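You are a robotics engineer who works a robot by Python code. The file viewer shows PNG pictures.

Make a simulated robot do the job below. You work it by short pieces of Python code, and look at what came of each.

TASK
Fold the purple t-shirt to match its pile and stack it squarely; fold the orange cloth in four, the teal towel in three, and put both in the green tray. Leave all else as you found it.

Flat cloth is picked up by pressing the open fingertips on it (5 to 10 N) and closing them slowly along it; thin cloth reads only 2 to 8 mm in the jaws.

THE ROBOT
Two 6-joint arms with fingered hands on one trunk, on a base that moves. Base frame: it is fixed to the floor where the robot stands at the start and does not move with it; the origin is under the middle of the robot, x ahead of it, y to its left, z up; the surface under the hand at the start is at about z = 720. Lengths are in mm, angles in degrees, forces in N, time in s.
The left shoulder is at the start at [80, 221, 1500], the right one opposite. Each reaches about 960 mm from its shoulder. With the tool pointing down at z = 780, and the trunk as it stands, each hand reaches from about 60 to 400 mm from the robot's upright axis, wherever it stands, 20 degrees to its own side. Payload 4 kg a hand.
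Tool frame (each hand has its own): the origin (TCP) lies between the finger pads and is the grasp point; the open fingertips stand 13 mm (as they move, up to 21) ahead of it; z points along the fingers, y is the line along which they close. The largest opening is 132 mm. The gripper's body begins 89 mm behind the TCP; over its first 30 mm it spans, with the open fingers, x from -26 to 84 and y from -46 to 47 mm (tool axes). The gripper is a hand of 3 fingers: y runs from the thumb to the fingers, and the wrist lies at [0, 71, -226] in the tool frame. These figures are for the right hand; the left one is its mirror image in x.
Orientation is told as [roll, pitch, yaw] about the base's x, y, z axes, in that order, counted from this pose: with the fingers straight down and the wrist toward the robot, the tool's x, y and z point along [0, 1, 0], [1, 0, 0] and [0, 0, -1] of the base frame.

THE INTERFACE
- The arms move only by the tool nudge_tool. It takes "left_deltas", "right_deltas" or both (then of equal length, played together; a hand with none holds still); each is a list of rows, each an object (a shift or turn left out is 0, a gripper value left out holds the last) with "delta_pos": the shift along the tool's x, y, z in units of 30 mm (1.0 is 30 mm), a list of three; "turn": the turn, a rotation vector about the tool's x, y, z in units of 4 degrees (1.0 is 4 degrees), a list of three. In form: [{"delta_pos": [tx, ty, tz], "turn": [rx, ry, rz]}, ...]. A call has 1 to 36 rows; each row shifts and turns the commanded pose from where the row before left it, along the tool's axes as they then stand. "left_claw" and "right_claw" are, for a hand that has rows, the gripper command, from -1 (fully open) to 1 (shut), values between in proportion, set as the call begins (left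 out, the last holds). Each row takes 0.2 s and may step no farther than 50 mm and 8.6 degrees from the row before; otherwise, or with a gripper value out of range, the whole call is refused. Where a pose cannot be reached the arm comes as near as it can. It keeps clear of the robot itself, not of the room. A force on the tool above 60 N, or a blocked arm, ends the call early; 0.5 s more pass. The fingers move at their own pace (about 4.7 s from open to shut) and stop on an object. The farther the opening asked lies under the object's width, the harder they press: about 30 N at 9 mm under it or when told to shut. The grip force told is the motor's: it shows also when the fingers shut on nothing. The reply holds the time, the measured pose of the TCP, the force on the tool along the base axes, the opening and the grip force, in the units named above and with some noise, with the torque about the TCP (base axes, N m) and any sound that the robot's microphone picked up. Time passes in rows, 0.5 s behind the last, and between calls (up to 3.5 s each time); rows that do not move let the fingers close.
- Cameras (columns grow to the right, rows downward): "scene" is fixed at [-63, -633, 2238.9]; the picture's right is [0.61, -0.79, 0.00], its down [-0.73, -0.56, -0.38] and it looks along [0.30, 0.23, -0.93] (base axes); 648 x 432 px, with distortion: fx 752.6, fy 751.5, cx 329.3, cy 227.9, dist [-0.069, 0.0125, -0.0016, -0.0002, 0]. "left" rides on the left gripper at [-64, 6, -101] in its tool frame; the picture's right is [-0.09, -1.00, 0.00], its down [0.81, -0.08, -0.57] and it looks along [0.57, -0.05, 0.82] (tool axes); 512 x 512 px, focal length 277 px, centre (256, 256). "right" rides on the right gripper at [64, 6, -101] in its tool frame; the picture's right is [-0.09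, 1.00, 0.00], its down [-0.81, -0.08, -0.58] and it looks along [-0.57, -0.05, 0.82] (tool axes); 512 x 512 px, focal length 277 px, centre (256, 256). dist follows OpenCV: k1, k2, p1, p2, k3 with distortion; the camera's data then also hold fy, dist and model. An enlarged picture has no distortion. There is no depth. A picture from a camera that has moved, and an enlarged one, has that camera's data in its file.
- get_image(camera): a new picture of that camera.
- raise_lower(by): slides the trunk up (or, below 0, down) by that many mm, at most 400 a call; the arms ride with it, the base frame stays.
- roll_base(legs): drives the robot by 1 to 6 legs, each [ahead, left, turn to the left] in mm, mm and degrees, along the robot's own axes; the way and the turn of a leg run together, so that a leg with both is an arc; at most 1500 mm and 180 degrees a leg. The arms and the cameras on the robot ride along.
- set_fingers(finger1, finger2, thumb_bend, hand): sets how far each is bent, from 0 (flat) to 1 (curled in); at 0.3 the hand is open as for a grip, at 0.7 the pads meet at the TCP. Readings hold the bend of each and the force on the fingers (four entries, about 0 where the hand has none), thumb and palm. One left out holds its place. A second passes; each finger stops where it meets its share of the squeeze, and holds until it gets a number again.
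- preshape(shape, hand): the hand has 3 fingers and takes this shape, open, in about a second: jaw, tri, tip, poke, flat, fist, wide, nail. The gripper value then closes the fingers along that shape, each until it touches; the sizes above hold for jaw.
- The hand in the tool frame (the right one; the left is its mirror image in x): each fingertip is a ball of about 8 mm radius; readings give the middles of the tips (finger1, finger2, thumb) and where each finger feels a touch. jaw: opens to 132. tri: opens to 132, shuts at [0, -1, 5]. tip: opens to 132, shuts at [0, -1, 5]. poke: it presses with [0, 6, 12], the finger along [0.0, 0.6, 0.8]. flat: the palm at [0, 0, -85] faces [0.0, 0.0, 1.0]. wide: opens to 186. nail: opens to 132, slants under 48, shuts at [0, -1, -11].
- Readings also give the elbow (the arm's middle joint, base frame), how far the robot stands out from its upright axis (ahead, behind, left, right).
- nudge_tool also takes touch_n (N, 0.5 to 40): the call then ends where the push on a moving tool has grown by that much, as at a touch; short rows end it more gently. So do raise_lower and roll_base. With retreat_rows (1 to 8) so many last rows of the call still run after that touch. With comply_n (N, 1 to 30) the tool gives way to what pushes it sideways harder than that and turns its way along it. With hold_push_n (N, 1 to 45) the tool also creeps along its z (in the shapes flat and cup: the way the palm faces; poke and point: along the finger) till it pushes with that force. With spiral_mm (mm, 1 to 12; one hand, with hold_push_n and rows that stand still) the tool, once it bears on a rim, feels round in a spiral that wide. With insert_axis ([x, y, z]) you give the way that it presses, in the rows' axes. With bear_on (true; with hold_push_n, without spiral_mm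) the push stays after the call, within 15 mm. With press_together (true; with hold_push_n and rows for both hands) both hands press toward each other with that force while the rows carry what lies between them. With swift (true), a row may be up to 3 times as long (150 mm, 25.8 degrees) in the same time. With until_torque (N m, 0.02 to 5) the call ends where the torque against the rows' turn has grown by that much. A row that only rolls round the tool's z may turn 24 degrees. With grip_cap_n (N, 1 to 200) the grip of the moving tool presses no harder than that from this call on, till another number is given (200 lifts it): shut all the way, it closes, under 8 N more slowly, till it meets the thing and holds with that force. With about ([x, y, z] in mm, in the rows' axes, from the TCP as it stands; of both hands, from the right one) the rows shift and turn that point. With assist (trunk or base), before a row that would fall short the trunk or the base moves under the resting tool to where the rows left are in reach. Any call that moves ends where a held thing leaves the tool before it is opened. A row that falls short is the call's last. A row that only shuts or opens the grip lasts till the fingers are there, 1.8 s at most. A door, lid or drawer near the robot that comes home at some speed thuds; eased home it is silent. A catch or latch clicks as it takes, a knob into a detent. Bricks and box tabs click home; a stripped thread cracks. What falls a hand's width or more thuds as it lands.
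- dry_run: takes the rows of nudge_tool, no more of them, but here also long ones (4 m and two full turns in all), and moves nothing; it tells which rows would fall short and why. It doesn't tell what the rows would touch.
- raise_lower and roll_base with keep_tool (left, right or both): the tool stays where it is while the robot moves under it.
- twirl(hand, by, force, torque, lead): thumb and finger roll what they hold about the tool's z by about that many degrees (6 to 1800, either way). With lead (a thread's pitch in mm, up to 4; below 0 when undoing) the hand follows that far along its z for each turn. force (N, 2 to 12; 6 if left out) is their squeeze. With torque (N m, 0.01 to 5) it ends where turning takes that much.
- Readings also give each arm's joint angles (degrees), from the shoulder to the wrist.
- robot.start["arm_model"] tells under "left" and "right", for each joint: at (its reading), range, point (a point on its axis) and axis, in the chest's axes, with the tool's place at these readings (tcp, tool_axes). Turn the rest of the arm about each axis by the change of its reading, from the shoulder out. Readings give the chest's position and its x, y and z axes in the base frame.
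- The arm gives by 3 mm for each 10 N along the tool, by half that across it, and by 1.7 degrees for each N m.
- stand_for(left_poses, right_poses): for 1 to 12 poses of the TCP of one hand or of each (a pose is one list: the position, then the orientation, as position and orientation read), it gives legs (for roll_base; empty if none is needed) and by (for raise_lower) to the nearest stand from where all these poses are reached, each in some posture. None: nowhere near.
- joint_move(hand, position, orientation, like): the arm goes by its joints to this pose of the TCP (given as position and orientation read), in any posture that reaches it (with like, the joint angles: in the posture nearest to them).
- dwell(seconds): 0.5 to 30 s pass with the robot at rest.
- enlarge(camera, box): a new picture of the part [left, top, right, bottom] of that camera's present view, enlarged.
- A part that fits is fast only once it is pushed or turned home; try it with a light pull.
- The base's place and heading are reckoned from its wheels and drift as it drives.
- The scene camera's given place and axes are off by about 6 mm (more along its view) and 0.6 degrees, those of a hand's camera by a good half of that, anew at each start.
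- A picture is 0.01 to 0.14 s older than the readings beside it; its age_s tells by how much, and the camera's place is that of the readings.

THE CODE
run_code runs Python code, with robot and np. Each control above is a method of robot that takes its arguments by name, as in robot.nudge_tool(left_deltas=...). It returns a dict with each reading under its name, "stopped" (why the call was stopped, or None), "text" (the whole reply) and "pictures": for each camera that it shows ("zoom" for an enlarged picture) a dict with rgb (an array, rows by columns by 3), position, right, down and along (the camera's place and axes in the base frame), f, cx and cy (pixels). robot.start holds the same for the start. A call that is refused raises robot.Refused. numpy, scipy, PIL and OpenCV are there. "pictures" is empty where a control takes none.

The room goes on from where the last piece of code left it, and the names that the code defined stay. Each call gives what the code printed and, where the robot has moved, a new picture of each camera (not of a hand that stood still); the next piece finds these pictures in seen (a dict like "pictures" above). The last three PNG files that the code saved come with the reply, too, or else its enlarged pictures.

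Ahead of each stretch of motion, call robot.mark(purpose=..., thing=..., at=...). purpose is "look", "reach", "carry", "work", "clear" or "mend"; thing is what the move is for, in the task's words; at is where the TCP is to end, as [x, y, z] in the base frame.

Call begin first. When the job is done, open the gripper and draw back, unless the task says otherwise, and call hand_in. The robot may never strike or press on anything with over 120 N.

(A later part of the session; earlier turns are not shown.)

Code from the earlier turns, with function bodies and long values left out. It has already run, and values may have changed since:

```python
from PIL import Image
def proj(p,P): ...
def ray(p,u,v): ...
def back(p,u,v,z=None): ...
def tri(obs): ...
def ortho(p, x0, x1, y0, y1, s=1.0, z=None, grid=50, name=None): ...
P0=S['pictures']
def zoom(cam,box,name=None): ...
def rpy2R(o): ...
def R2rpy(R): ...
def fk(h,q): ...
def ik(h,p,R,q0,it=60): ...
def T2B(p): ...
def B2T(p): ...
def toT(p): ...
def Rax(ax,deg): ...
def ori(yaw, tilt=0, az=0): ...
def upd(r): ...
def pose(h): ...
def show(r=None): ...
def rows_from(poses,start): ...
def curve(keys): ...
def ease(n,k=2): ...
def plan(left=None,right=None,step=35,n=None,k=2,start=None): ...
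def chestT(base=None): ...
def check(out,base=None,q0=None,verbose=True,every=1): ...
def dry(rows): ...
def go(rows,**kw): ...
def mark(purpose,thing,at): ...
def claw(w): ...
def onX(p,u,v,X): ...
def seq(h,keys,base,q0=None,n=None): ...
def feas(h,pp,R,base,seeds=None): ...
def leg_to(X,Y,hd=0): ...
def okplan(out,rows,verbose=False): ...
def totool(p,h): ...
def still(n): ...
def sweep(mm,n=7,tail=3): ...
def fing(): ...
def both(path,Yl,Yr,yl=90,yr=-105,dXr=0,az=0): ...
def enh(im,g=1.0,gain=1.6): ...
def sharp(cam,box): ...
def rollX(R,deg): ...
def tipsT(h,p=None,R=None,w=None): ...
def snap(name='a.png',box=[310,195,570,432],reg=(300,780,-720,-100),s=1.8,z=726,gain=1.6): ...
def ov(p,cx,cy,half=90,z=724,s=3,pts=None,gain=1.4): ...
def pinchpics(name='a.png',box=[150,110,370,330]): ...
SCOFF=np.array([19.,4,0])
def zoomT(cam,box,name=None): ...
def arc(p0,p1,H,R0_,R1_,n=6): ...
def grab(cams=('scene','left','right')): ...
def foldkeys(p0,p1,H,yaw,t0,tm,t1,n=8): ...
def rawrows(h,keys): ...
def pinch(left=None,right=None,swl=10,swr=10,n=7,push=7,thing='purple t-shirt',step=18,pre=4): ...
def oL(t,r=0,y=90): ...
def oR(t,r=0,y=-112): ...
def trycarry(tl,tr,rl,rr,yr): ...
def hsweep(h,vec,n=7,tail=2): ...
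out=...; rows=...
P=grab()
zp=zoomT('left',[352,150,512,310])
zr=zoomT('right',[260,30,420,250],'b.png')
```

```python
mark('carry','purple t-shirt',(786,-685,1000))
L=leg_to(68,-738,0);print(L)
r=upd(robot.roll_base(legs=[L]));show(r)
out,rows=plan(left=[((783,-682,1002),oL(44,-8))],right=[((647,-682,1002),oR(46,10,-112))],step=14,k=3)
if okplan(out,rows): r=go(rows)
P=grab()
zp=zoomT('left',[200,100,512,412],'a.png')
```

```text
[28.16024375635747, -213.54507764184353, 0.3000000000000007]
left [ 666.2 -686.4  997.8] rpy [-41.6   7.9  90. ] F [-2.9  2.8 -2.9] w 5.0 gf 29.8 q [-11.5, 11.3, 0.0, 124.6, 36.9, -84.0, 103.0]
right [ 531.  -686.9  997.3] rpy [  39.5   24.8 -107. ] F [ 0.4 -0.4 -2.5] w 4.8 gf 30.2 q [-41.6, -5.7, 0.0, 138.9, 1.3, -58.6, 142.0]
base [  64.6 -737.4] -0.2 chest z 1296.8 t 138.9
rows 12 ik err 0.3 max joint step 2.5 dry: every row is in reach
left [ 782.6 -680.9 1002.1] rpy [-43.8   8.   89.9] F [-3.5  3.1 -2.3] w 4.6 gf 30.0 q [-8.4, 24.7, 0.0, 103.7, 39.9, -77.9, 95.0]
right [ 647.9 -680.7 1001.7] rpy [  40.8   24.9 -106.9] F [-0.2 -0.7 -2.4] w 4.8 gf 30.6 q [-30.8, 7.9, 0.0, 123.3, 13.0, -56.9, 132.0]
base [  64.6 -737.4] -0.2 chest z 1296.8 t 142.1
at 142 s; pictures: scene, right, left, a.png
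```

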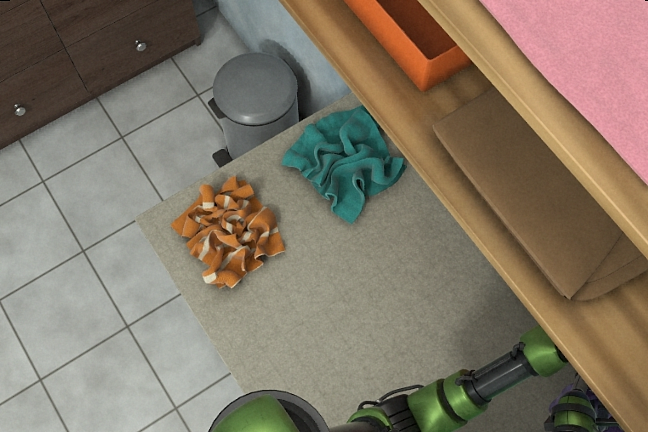

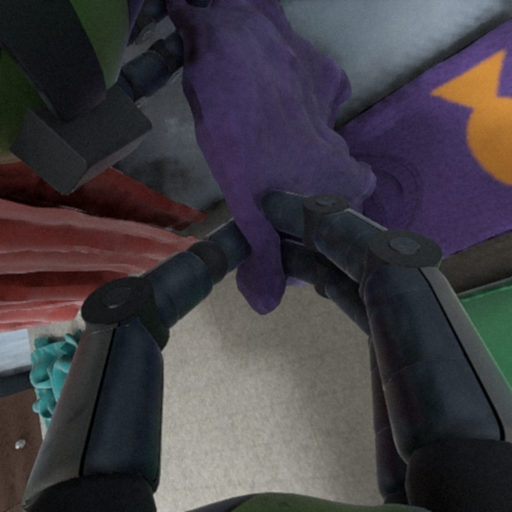

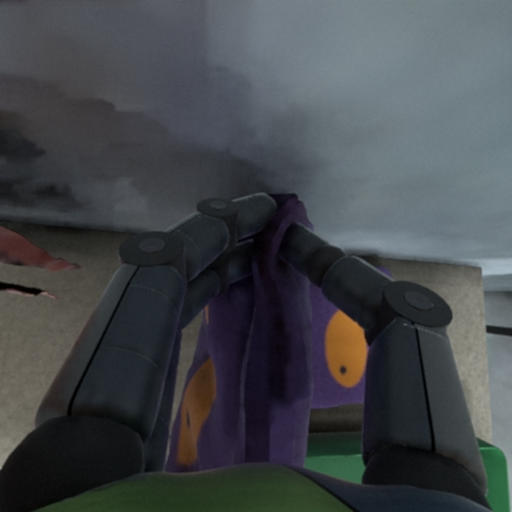

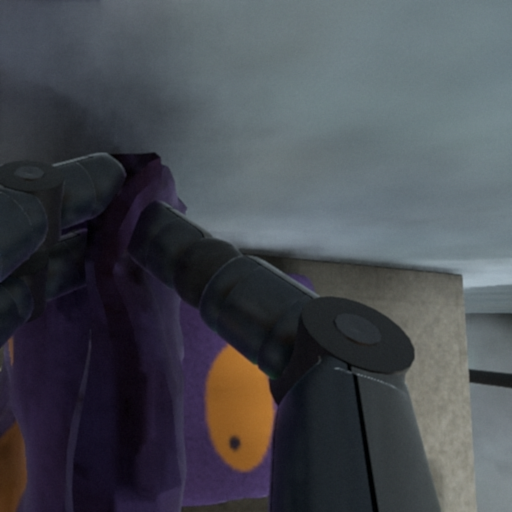

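```python
print('eye',back(zp,235,443,757).round(1),'wall foot',back(P['left'],470,265,720).round(0),back(P['left'],100,230,720).round(0))
A=ortho(P['right'],560,860,-960,-600,2,z=756,grid=25);B=ortho(P['left'],560,860,-1000,-600,2,z=756,grid=25)
Image.fromarray(enh(np.hstack([A,B]))).save('a.png')
zr=zoomT('right',[280,50,440,250]);Image.fromarray(enh(zr['rgb'],gain=1.8)).save('b.png')
```

```text
eye [ 673.  -859.7  757. ] wall foot [  843. -1119.   720.] [ 837. -522.  720.]
at 146 s; pictures: a.png, b.png
```

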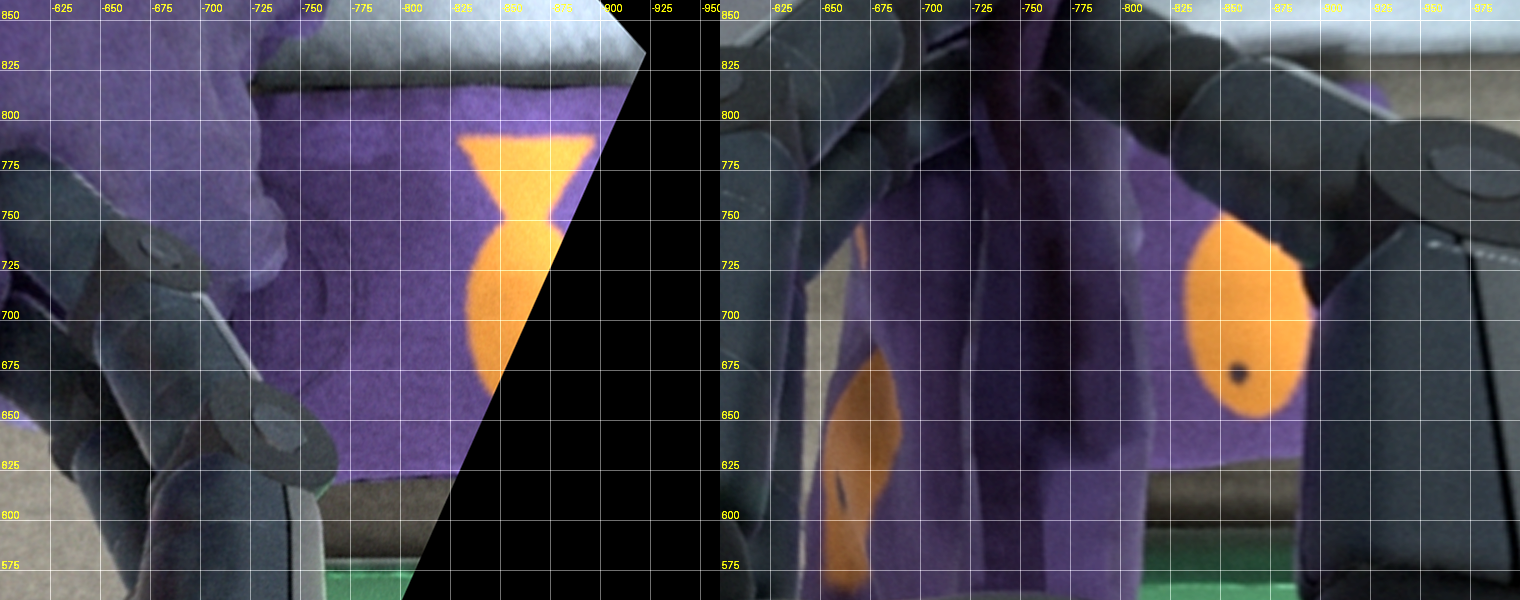

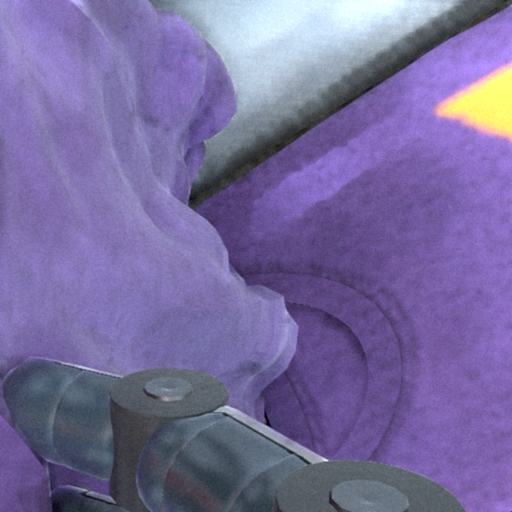

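```python
path=[(-660,975,44,-8,46,10),(-668,957,43,-8,45,10),(-725,928,42,-6,43,10),(-795,872,40,-3,40,10),(-850,822,37,2,37,11),(-868,806,36,4,36,12)]
xs=[783,783,785,787,789,790]
out,rows=plan(left=[((x,Y,z),oL(tl,rl)) for x,(Y,z,tl,rl,tr,rr) in zip(xs,path)],right=[((x-136,Y,z),oR(tr,rr,-110)) for x,(Y,z,tl,rl,tr,rr) in zip(xs,path)],step=15)
mark('carry','purple t-shirt',(790,-868,806))
if okplan(out,rows): r=go(rows)
P=grab()
A=ortho(P['right'],560,860,-980,-620,1.9,z=772,grid=25);B=ortho(P['left'],560,860,-980,-620,1.9,z=772,grid=25)
Image.fromarray(enh(np.hstack([A,B]))).save('a.png')
zs=zoomT('scene',[540,372,648,432],'b.png')
```

```text
rows 23 ik err 0.3 max joint step 4.1 dry: every row is in reach
left [ 791.7 -868.7  806.7] rpy [-36.4  -3.9  90.1] F [-2.8  3.3 -2.9] w 4.6 gf 29.8 q [-29.8, 34.6, 0.0, 59.1, 22.5, -49.3, 97.6]
right [ 654.6 -868.1  805.8] rpy [  30.7   23.3 -107.3] F [-0.3  0.4 -1.7] w 4.8 gf 29.9 q [1.6, -3.8, 0.0, 106.3, 56.6, -59.0, 89.4]
base [  64.6 -737.4] -0.2 chest z 1296.8 t 151.4
at 152 s; pictures: scene, right, left, a.png, b.png
```

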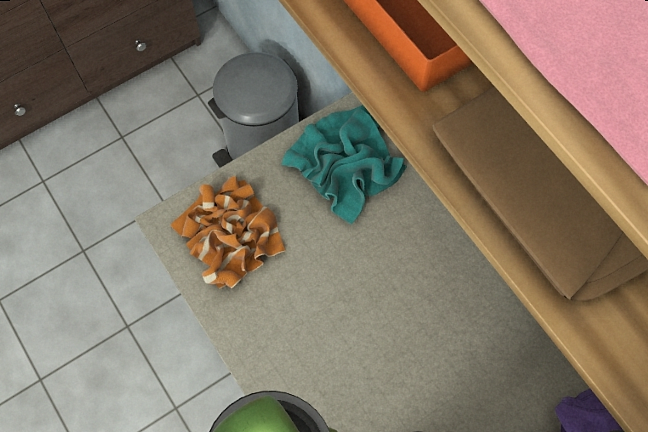

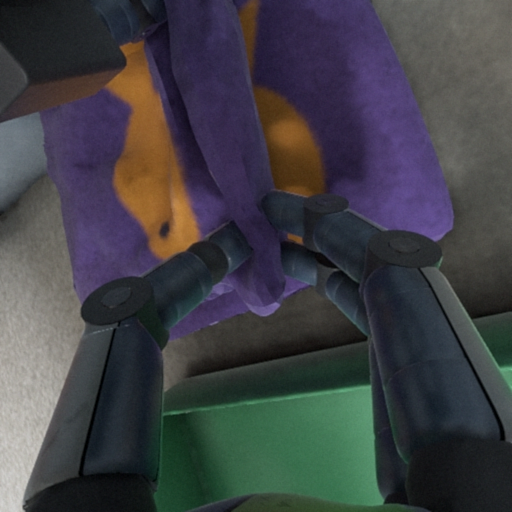

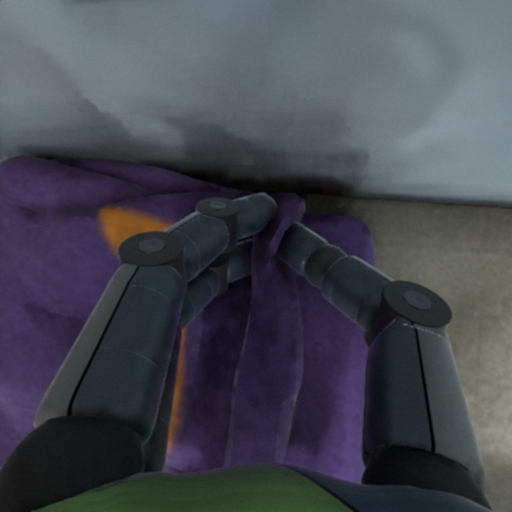

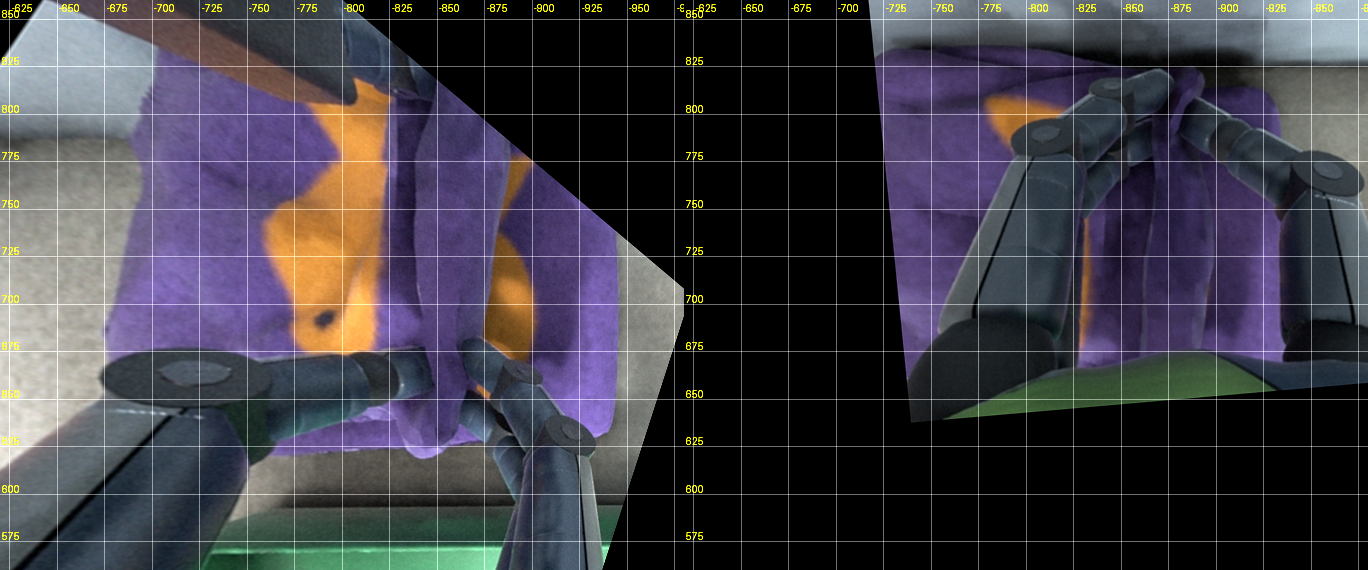

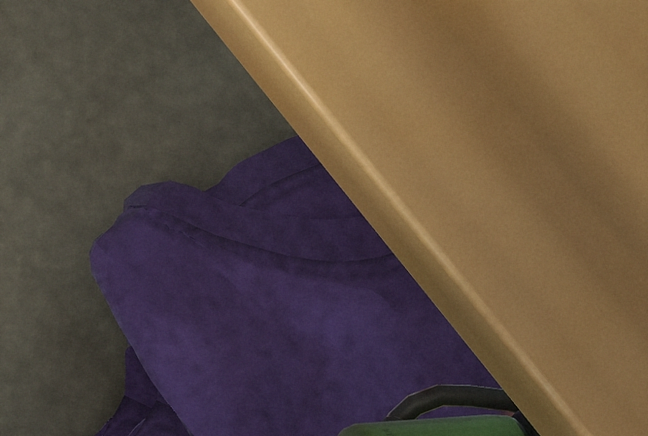

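```python
print('near collar corner',back(zs,92,255,770).round(0),'pile corner below',back(zs,127,348,745).round(0))
out,rows=plan(left=[((783,-890,803),oL(37,4)),((781,-915,799),oL(38,4))],right=[((645,-890,802),oR(36,12,-110)),((643,-915,798),oR(36,12,-110))],step=8)
mark('carry','purple t-shirt',(781,-915,799))
if okplan(out,rows): r=go(rows)
P=grab()
A=ortho(P['right'],560,860,-980,-620,1.9,z=775,grid=25);B=ortho(P['left'],560,860,-980,-620,1.9,z=775,grid=25)
Image.fromarray(enh(np.hstack([A,B]))).save('a.png')
zs=zoomT('scene',[540,372,648,432]);Image.fromarray(enh(ortho(zs,590,760,-800,-640,4,z=765,grid=25),gain=2.2)).save('b.png')
zs0=toT(P0['scene']);zs0['position']=zs0['position']+SCOFF;Image.fromarray(enh(ortho(zs0,590,760,-800,-640,4,z=755,grid=25),gain=1.8)).save('c.png')
```

```text
near collar corner [ 655. -670.  770.] pile corner below [ 654. -701.  745.]
rows 9 ik err 0.1 max joint step 1.5 dry: every row is in reach
left [ 780.5 -916.2  798.4] rpy [-37.5  -3.9  90.1] F [-2.6  3.2 -2.7] w 4.8 gf 30.0 q [-34.4, 37.6, 0.0, 52.1, 19.5, -43.1, 100.9]
right [ 642.7 -915.4  797.4] rpy [  30.7   23.3 -107.3] F [ 0.4  0.4 -1.7] w 4.8 gf 30.2 q [9.4, -5.0, 0.0, 106.1, 60.9, -64.8, 83.6]
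base [  64.6 -737.4] -0.2 chest z 1296.8 t 154.6
at 155 s; pictures: scene, right, left, a.png, b.png, c.png
```

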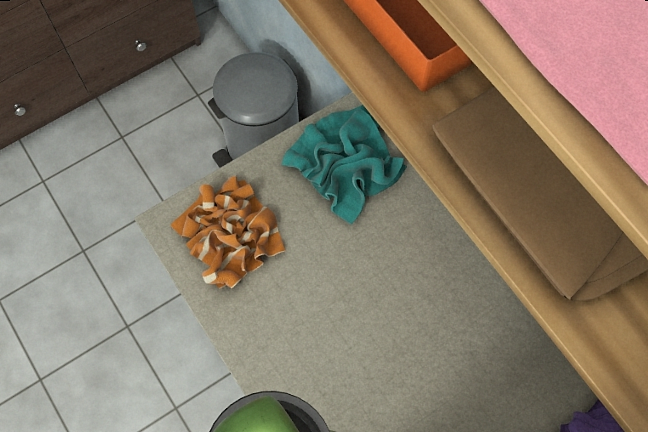

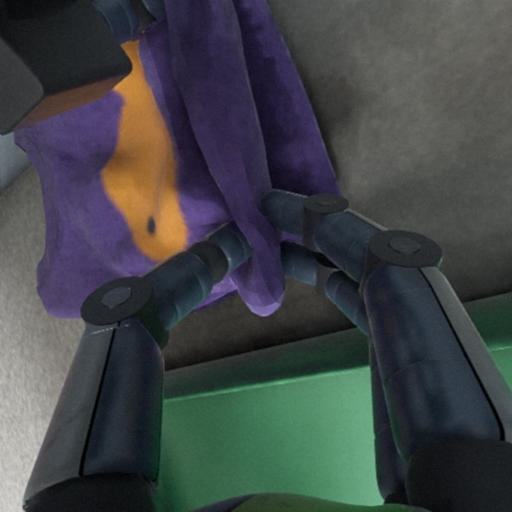

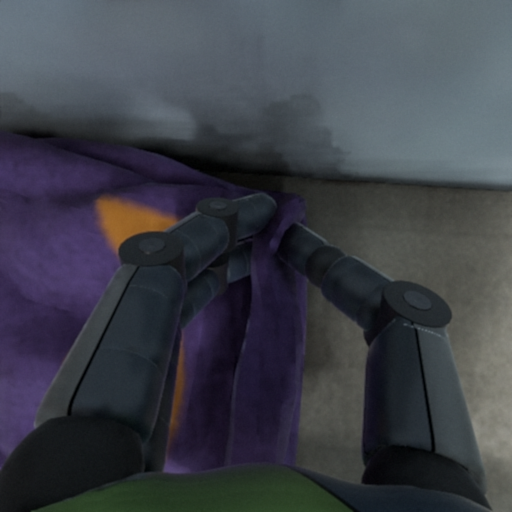

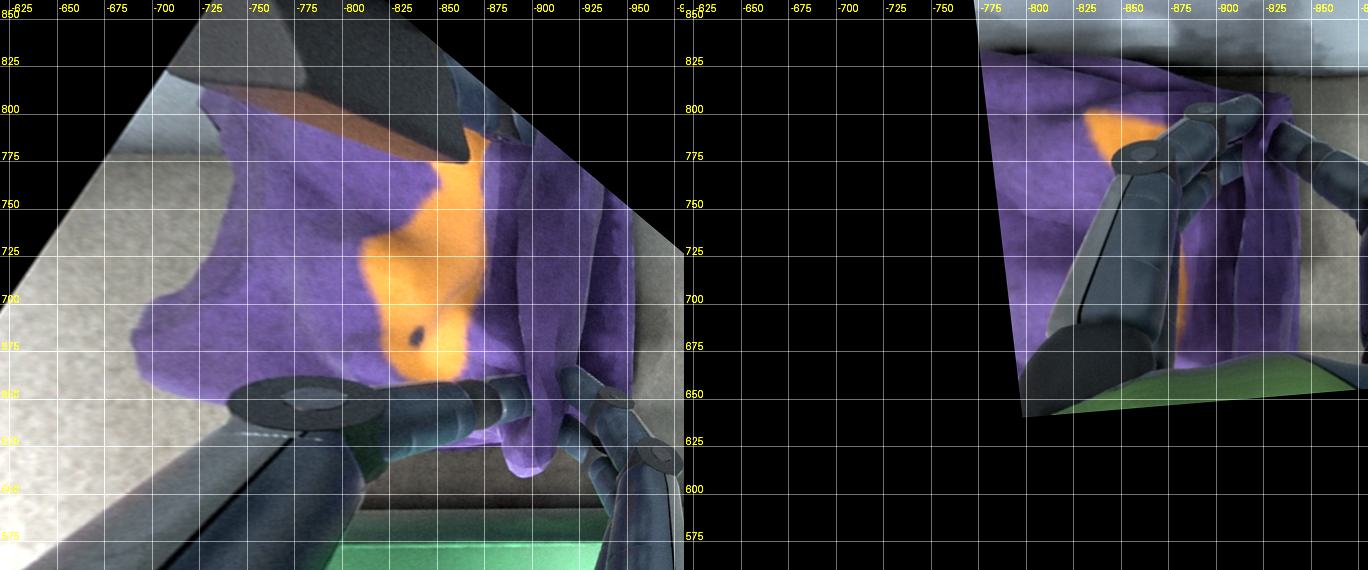

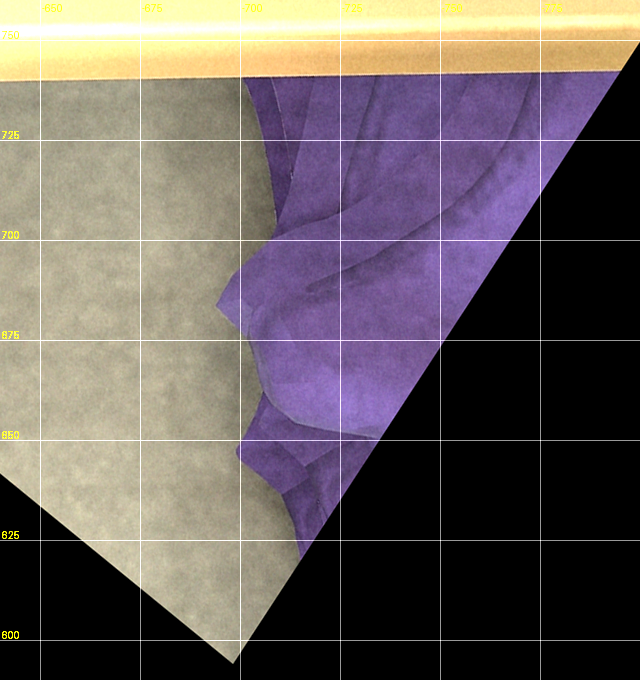

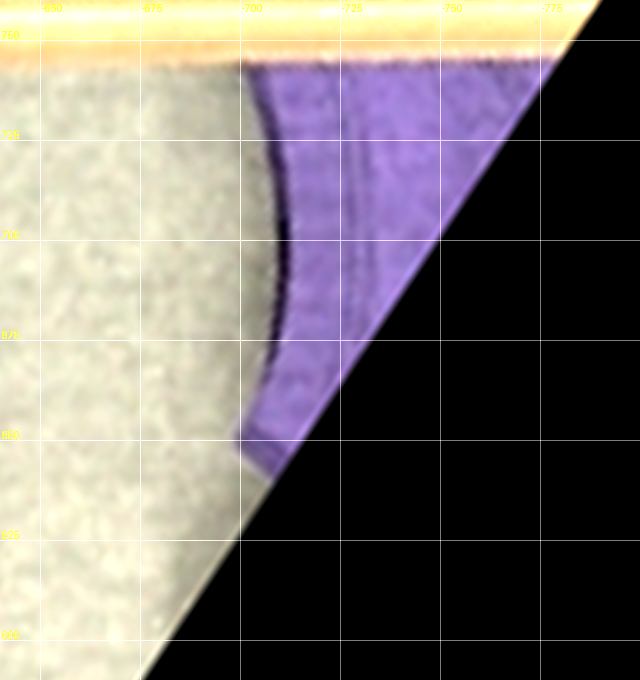

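```python
def carrykeys(path):
    return dict(left=[((x,Y,z),oL(tl,rl)) for x,Y,z,tl,rl,tr,rr in path],right=[((x-137,Y,z),oR(tr,rr,-110)) for x,Y,z,tl,rl,tr,rr in path])
up=[(781,-880,845,38,1,38,11),(775,-810,912,41,-4,42,10),(760,-730,978,44,-8,46,10),(747,-670,998,44,-8,46,10)]
out,rows=plan(**carrykeys(up),step=20)
mark('mend','purple t-shirt',(747,-670,998))
if okplan(out,rows): r=go(rows)
pinchpics('a.png',[60,60,460,460])
zs=zoomT('scene',[500,330,648,432],'b.png')
```

```text
rows 19 ik err 0.3 max joint step 5.4 dry: every row is in reach
left [ 745.8 -668.6  999.3] rpy [-44.2   8.1  89.8] F [-3.   2.8 -3.3] w 4.8 gf 29.8 q [-7.5, 19.4, 0.0, 111.4, 40.4, -79.9, 95.8]
right [ 611.3 -668.4  997.6] rpy [  41.6   23.5 -105.1] F [-0.4 -0.8 -2.3] w 4.8 gf 29.7 q [-35.3, 4.6, 0.0, 127.1, 9.0, -57.7, 133.7]
base [  64.6 -737.4] -0.2 chest z 1296.8 t 159.0
at 160 s; pictures: scene, right, left, a.png, b.png
```

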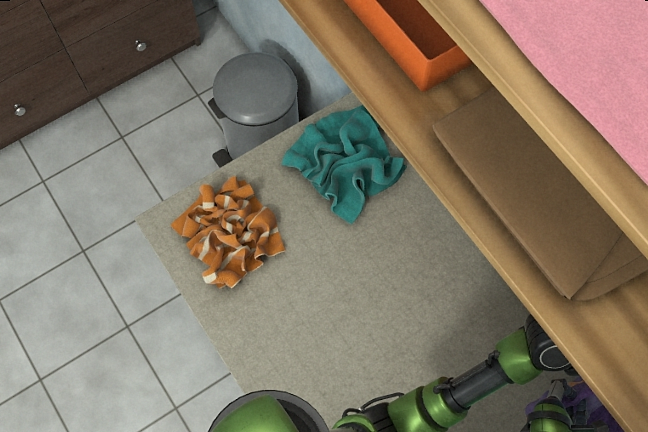

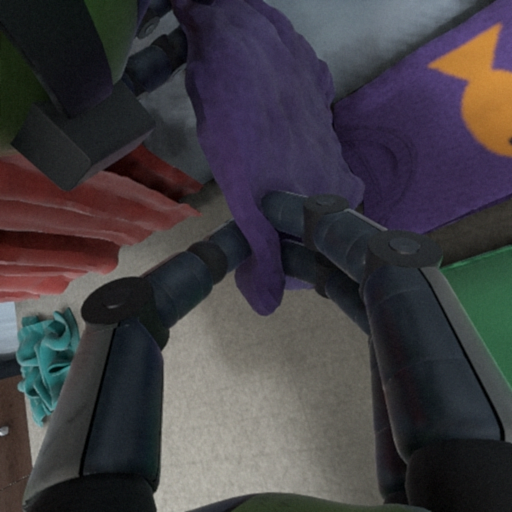

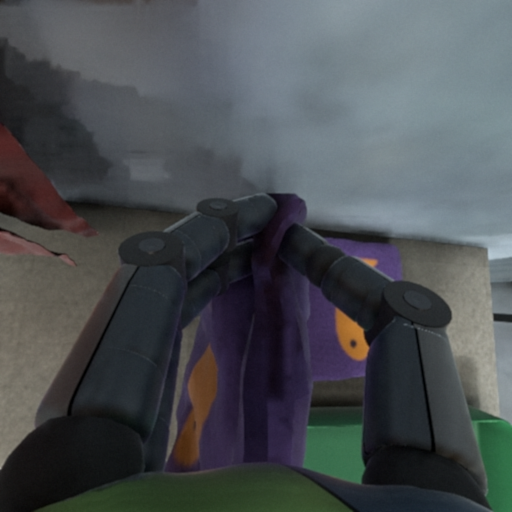

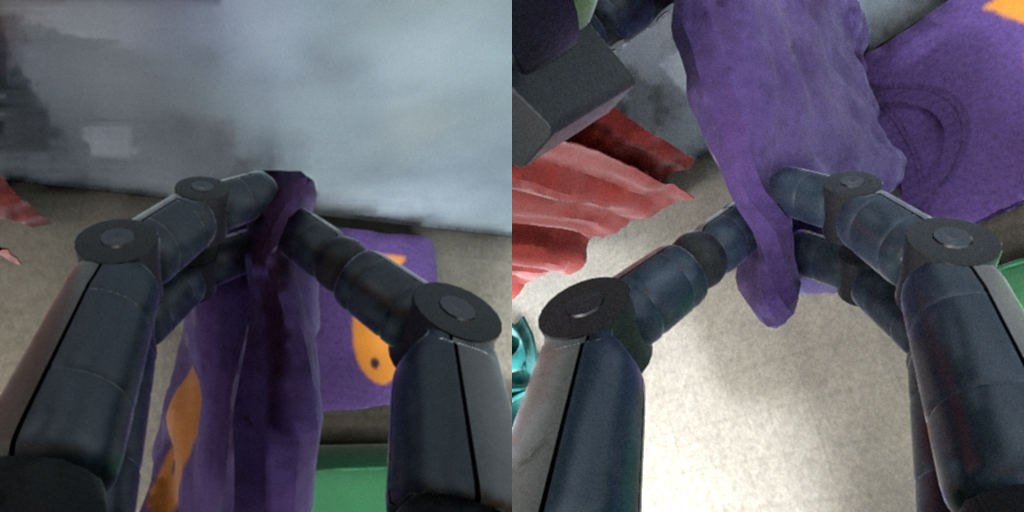

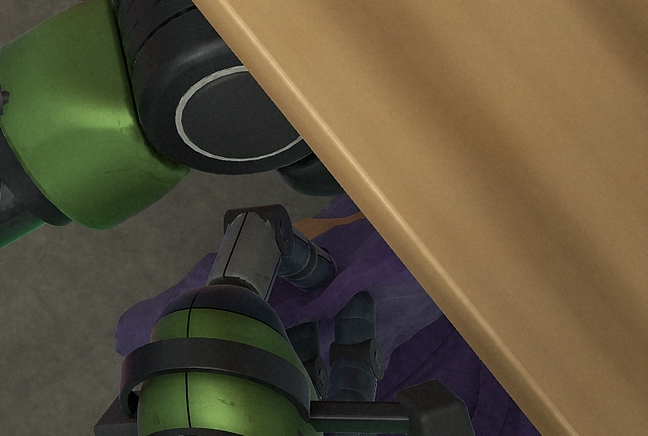

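```python
print('hanging near corner',back(zs,117,335,800).round(0))
dn=[(747,-668,975,44,-8,46,10),(748,-678,957,43,-8,45,10),(756,-732,927,42,-6,43,10),(771,-800,872,40,-3,40,10),(785,-855,824,37,2,37,11),(789,-880,806,37,4,36,12),(790,-905,801,37,4,36,12)]
out,rows=plan(**carrykeys(dn),step=15)
mark('carry','purple t-shirt',(790,-905,801))
if okplan(out,rows): r=go(rows)
def pileview():
    P=grab()
    A=ortho(P['right'],560,860,-980,-620,1.9,z=775,grid=25);B=ortho(P['left'],560,860,-980,-620,1.9,z=775,grid=25)
    Image.fromarray(enh(np.hstack([A,B]))).save('a.png')
    zs=zoomT('scene',[540,372,648,432]);Image.fromarray(enh(ortho(zs,590,760,-800,-640,4,z=765,grid=25),gain=2.2)).save('b.png')
pileview()
```

```text
hanging near corner [ 597. -638.  800.]
rows 24 ik err 0.3 max joint step 4.6 dry: every row is in reach
left [ 791.1 -905.1  799.1] rpy [-37.1  -4.3  90.2] F [-2.6  3.2 -2.7] w 5.2 gf 29.5 q [-33.1, 38.6, 0.0, 50.7, 20.4, -43.7, 99.3]
right [ 652.9 -905.   799.5] rpy [  30.5   23.2 -107.7] F [ 0.3  0.2 -1.5] w 4.8 gf 30.1 q [7.3, -3.7, 0.0, 105.2, 59.6, -63.1, 85.4]
base [  64.6 -737.4] -0.2 chest z 1296.8 t 165.1
at 166 s; pictures: scene, right, left, a.png, b.png
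```

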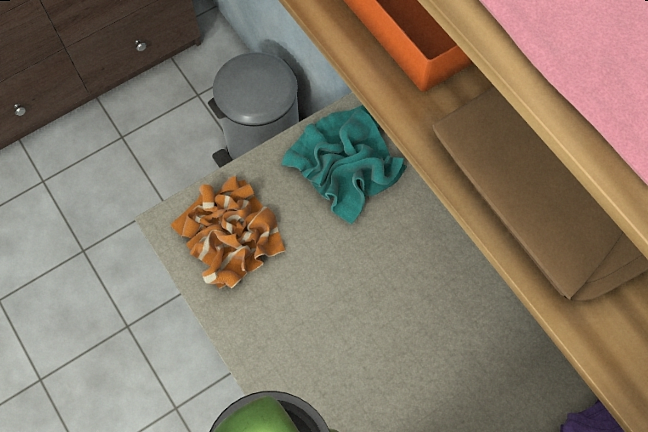

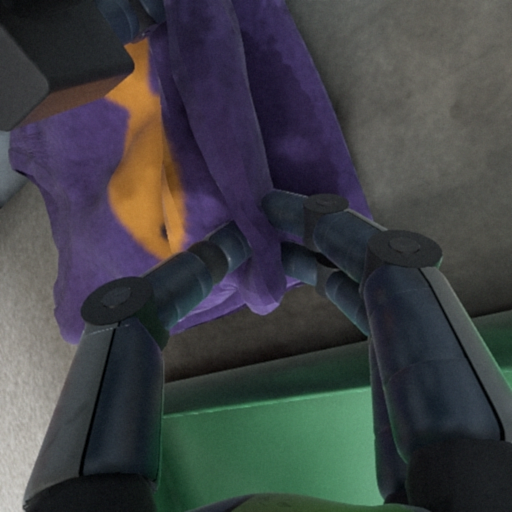

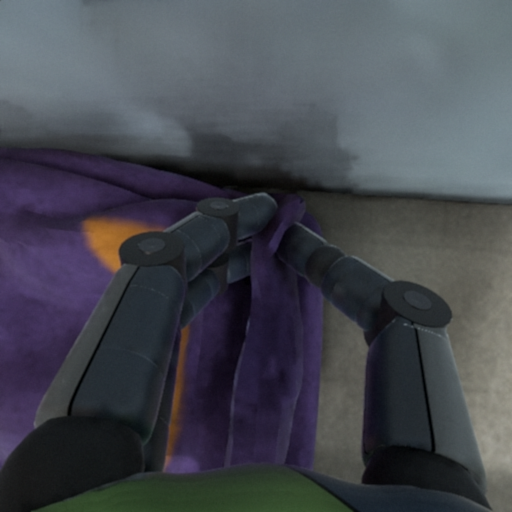

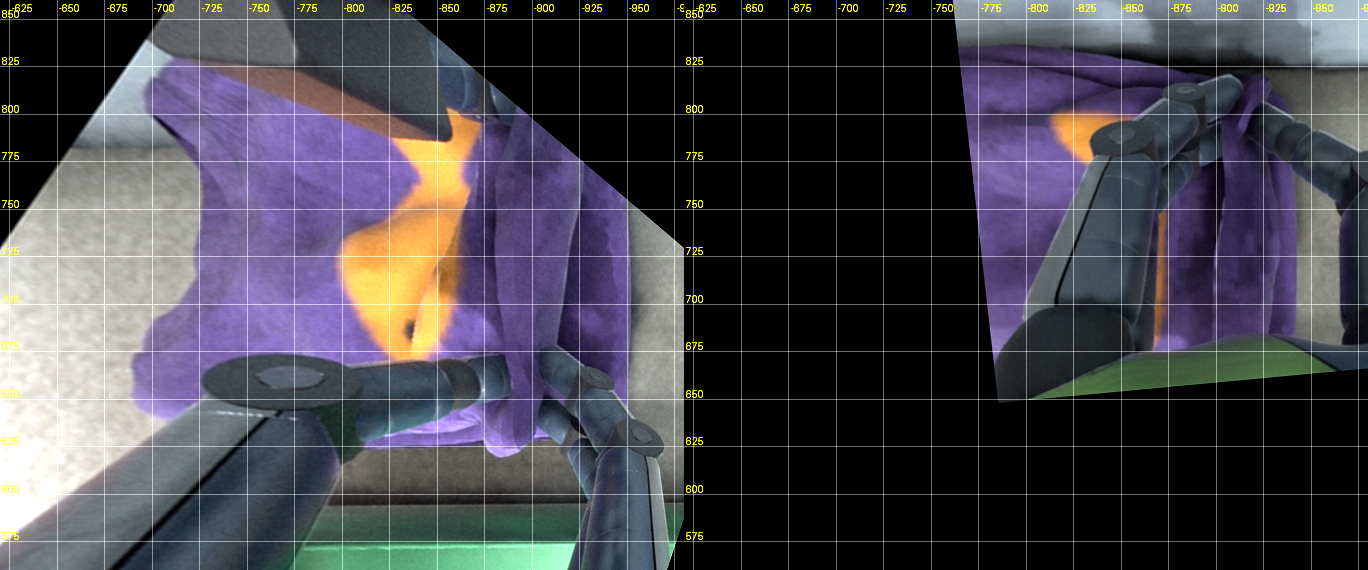

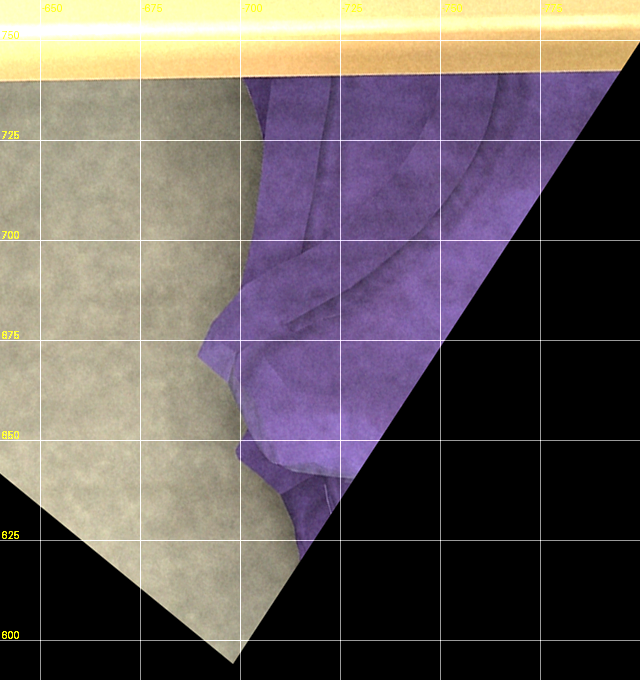

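```python
out,rows=plan(**carrykeys([(786,-917,799,37,4,36,12)]),n=4,k=1)
mark('carry','purple t-shirt',(786,-917,799))
if okplan(out,rows): r=go(rows)
mark('clear','purple t-shirt',(786,-948,806))
out,rows=plan(**carrykeys([(786,-921,802,37,2,36,10),(786,-935,805,37,0,36,8),(786,-950,805,37,-2,36,6)]),n=10,k=3)
if okplan(out,rows): r=go(rows,left_claw=claw(32),right_claw=claw(32))
out,rows=plan(left=[((782,-950,835),oL(38,-2)),((735,-880,915),oL(30,-5))],right=[((645,-952,835),oR(36,6,-110)),((575,-900,915),oR(30,10,-110))],step=22)
if okplan(out,rows): r=go(rows)
pileview()
```

```text
rows 4 ik err 0.1 max joint step 2.0 dry: every row is in reach
left [ 786.4 -917.4  799.5] rpy [-37.1  -4.3  90.2] F [-2.6  2.9 -2.1] w 5.2 gf 29.9 q [-34.3, 39.3, 0.0, 49.5, 19.5, -42.9, 100.7]
right [ 648.4 -917.1  799.2] rpy [  30.6   23.2 -107.7] F [ 0.2  0.3 -2. ] w 4.8 gf 30.0 q [9.4, -4.1, 0.0, 105.6, 60.5, -64.7, 84.3]
base [  64.6 -737.4] -0.2 chest z 1296.8 t 167.2
rows 10 ik err 0.1 max joint step 1.6 dry: every row is in reach
left [ 786.7 -949.7  804.8] rpy [-36.8   2.   89.9] F [-0.8  2.7 -2.6] w 31.3 gf 0.1 q [-35.1, 41.4, 0.0, 45.6, 26.9, -37.8, 98.0]
right [ 648.3 -949.   805.3] rpy [  32.6   17.5 -106.6] F [-2.1  0.  -0.9] w 33.1 gf 0.2 q [12.0, -3.3, 0.0, 107.4, 55.9, -69.0, 83.1]
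base [  64.6 -737.4] -0.2 chest z 1296.8 t 170.6
rows 9 ik err 0.1 max joint step 6.0 dry: every row is in reach
left [ 733.9 -878.9  915.1] rpy [-30.1   5.3  89.7] F [-0.1  1.5 -2.7] w 31.3 gf 0.0 q [-29.9, 30.0, 0.0, 85.4, 26.6, -68.9, 110.9]
right [ 575.  -899.6  915.5] rpy [  25.5   19.1 -108.5] F [-2.1 -0.2 -1.3] w 33.1 gf 0.0 q [7.0, -6.6, 0.0, 131.8, 49.6, -81.7, 109.0]
base [  64.6 -737.4] -0.2 chest z 1296.8 t 173.6
at 174 s; pictures: scene, right, left, a.png, b.png
```

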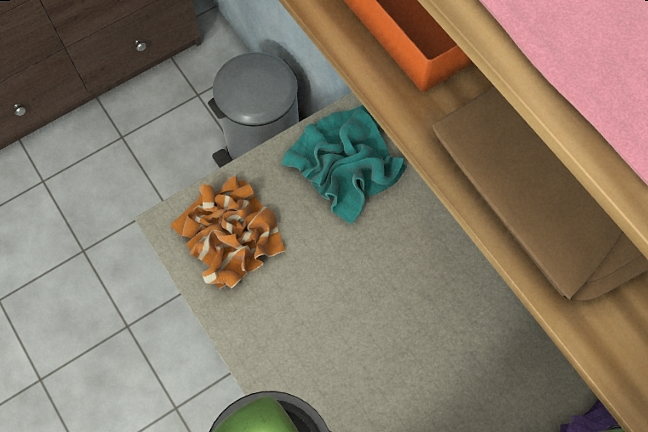

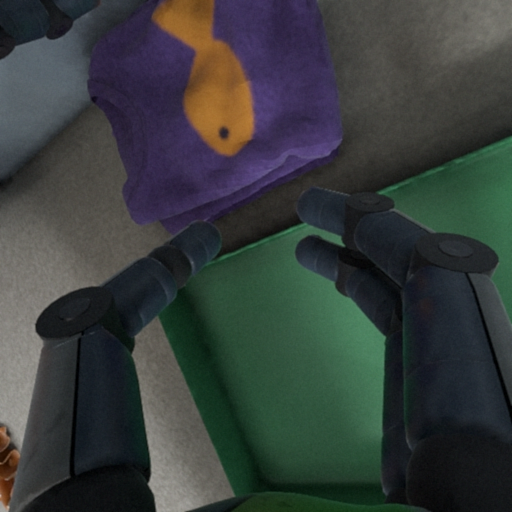

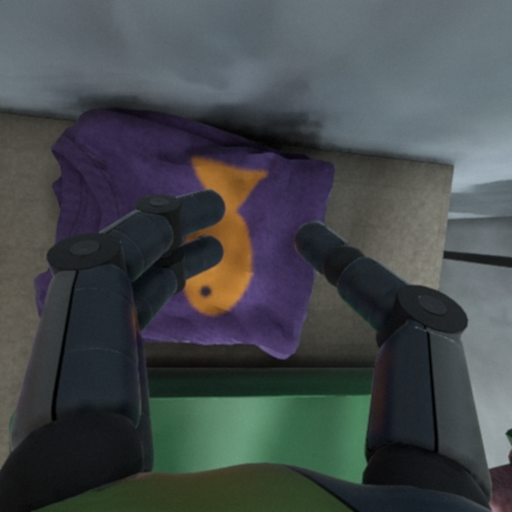

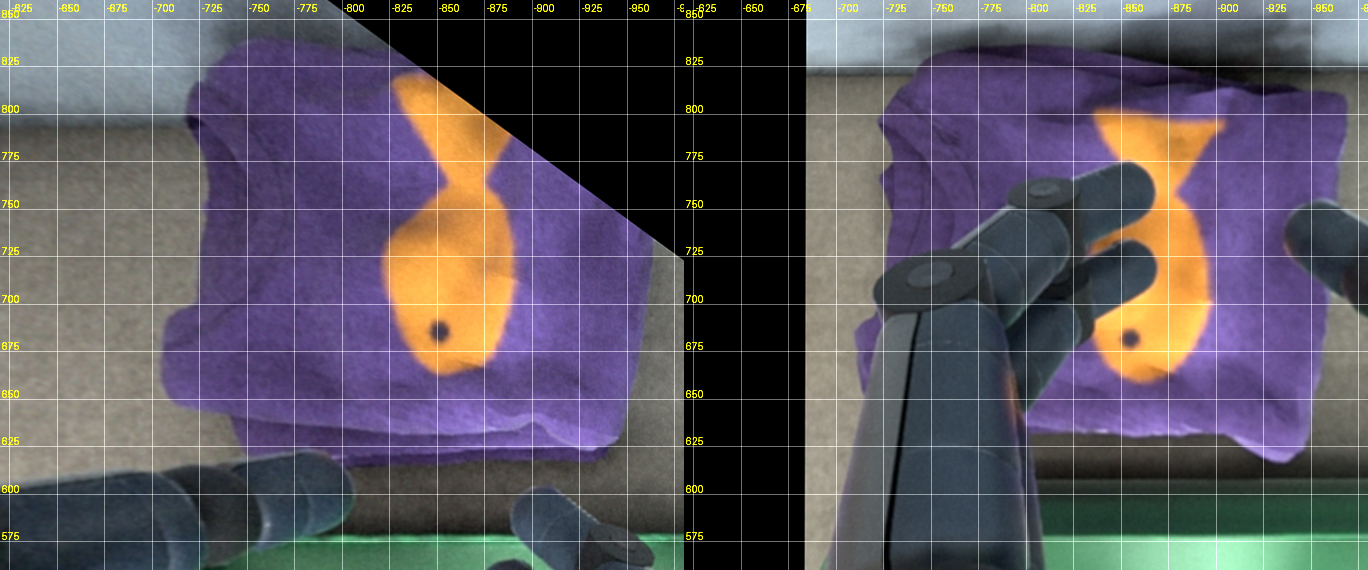

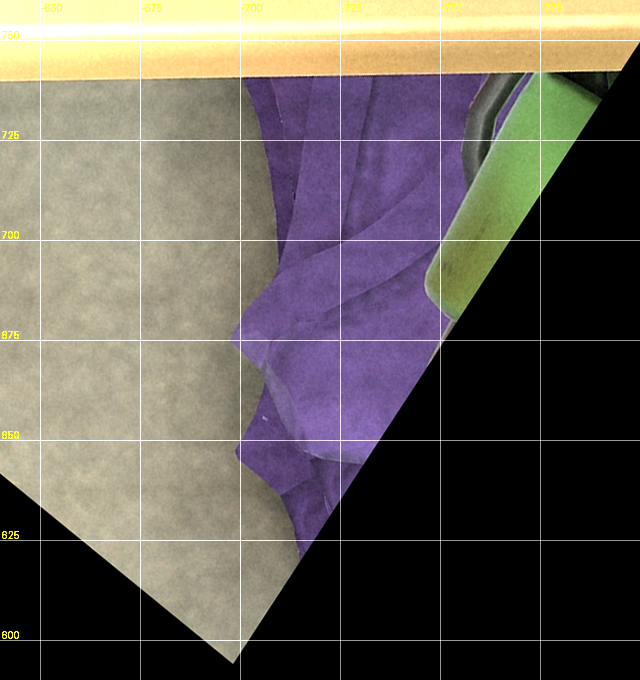

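```python
P=grab();P5=P
for nm,a,b in[('eye',(224,133),(206,292)),('tail-body',(213,40),(237,210)),('near fold corner',(341,143),(291,354)),('tail tip +Y',(154,12),(191,158))]:
    X,e=tri([(P['right'],*a),(P['left'],*b)]);print(nm,X.round(0),e)
zl=zoomT('left',[20,80,350,380]);zr=zoomT('right',[70,0,370,260])
Image.fromarray(enh(zl['rgb'],gain=1.9)).save('a.png');Image.fromarray(enh(zr['rgb'],gain=1.9)).save('b.png')
```

```text
eye [ 682. -855.  782.] [array([ 0.5, -0.7]), array([-0.8,  0.4])]
tail-body [ 758. -878.  781.] [array([ 0.6, -1.3]), array([-1.2,  0.5])]
near fold corner [ 625. -943.  780.] [array([-1.4,  1.7]), array([ 1.5, -0.6])]
tail tip +Y [ 796. -840.  797.] [array([-1.1,  2.5]), array([ 2.5, -0.9])]
at 174 s; pictures: a.png, b.png
```

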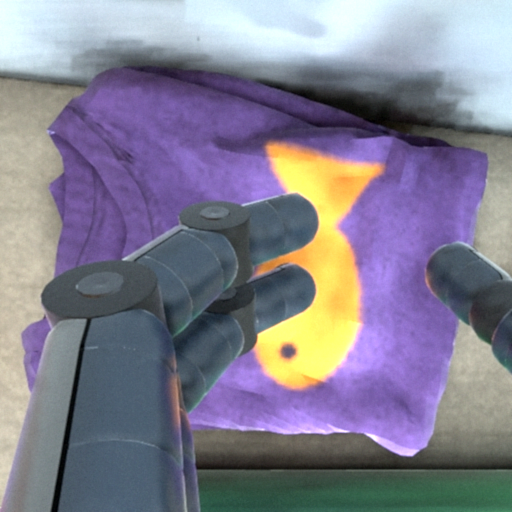

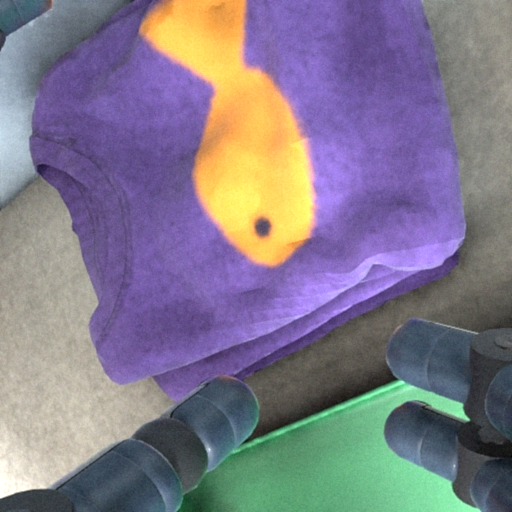

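```python
RL=oL(38,12)
tp=tipsT('left',np.zeros(3),RL,95);print(tp.round(1))
p0=np.array([786,-986,770.])-tp[2];print(p0,(tp+p0).round(0))
kl=[(p0+[-15,10,60],oL(36,8)),(p0+[0,-1,20],RL),(p0,RL)]
out,rows=plan(left=kl,step=14,k=3)
mark('mend','purple t-shirt',p0)
if okplan(out,rows,True):
    r=go(rows,left_claw=claw(95))
    out,rows=plan(left=[(p0+[0,24,0],RL)],step=5)
    if okplan(out,rows): r=go(rows)
    pileview()
```

```text
[[ -6.4  56.2   0.4]
 [ 12.5  53.1  14.8]
 [  2.6 -55.1 -15.1]]
[ 783.4142218  -930.93370068  785.08828785] [[ 777. -875.  785.]
 [ 796. -878.  800.]
 [ 786. -986.  770.]]
l 0 [ 735. -881.  913.] q [-30.  31.  84.  26. -68. 110.] e 0.1 elb [ 339. -629.  994.] wr [ 622. -794. 1101.]
l 3 [ 748. -899.  889.] q [-33.  33.  75.  21. -63. 109.] e 0.0 elb [ 346. -644. 1005.] wr [ 628. -827. 1080.]
l 6 [ 764. -917.  855.] q [-36.  37.  63.  15. -56. 108.] e 0.0 elb [ 355. -666. 1022.] wr [ 634. -866. 1046.]
l 9 [ 781. -930.  819.] q [-37.  43.  46.  11. -46. 106.] e 0.0 elb [ 372. -687. 1050.] wr [ 644. -894. 1008.]
l 12 [ 783. -931.  789.] q [-37.  46.  35.  10. -39. 104.] e 0.2 elb [ 381. -696. 1065.] wr [ 644. -899.  977.]
l 13 [ 783. -931.  785.] q [-37.  46.  34.  10. -38. 104.] e 0.1 elb [ 382. -697. 1066.] wr [ 645. -899.  974.]
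rows 14 ik err 0.2 max joint step 6.2 dry: left hand would fall short: row 9, 10, 11, 12, 13, 14 (row 9: the arm would meet the other arm; short by 5.0 mm and 1.0 degrees; the last pose is in reach with the trunk moved by -100.0 mm; with assist the robot looks for a place from which the rows are in reach)
at 174 s; pictures: scene
```

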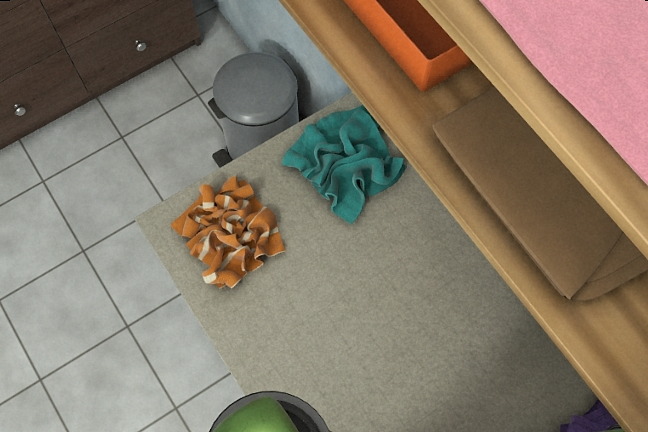

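```python
RL=oL(38,13.5)
tp=tipsT('left',np.zeros(3),RL,95)
p0=np.array([786,-986,770.])-tp[2];print(p0,(tp+p0).round(0))
kl=[(p0+[-15,10,60],oL(36,8)),(p0+[0,-1,20],RL),(p0,RL)]
kr=[((545,-960,905),oR(42,14,-110)),((535,-1000,895),oR(48,18,-110))]
out,rows=plan(left=kl,right=kr,step=14,k=3)
mark('mend','purple t-shirt',p0)
if okplan(out,rows):
    r=go(rows,left_claw=claw(95))
    out,rows=plan(left=[(p0+[0,26,0],RL)],step=5)
    if okplan(out,rows): r=go(rows)
    pileview()
```

```text
[ 783.4142218  -931.34753586  786.52458515] [[ 777. -875.  788.]
 [ 796. -879.  803.]
 [ 786. -986.  770.]]
rows 14 ik err 0.3 max joint step 6.6 dry: every row is in reach
left [ 784.6 -931.   786.7] rpy [-38.  -13.5  90.2] F [ 0.5  2.7 -2.5] w 96.3 gf 0.1 q [-37.7, 46.4, 0.0, 35.1, 8.1, -39.4, 105.7]
right [  535.5 -1000.3   894.6] rpy [  41.2   32.2 -105.6] F [-2.5 -0.  -2. ] w 33.0 gf 0.0 q [35.3, -18.7, 0.0, 127.2, 78.7, -82.6, 75.5]
base [  64.6 -737.4] -0.2 chest z 1296.8 t 176.9
rows 8 ik err 0.2 max joint step 2.2 dry: every row is in reach
left [ 783.  -905.1  786.4] rpy [-38.  -13.5  90.2] F [ 0.5  1.3 -2.6] w 96.5 gf 0.1 q [-35.9, 41.1, 0.0, 44.8, 9.2, -44.0, 104.0]
right [  535.5 -1000.4   894.6] rpy [  41.2   32.2 -105.6] F [-2.5 -0.  -1.8] w 33.0 gf 0.0 q [35.4, -18.7, 0.0, 127.1, 78.6, -82.6, 75.5]
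base [  64.6 -737.4] -0.2 chest z 1296.8 t 178.9
at 179 s; pictures: scene, right, left, a.png, b.png
```

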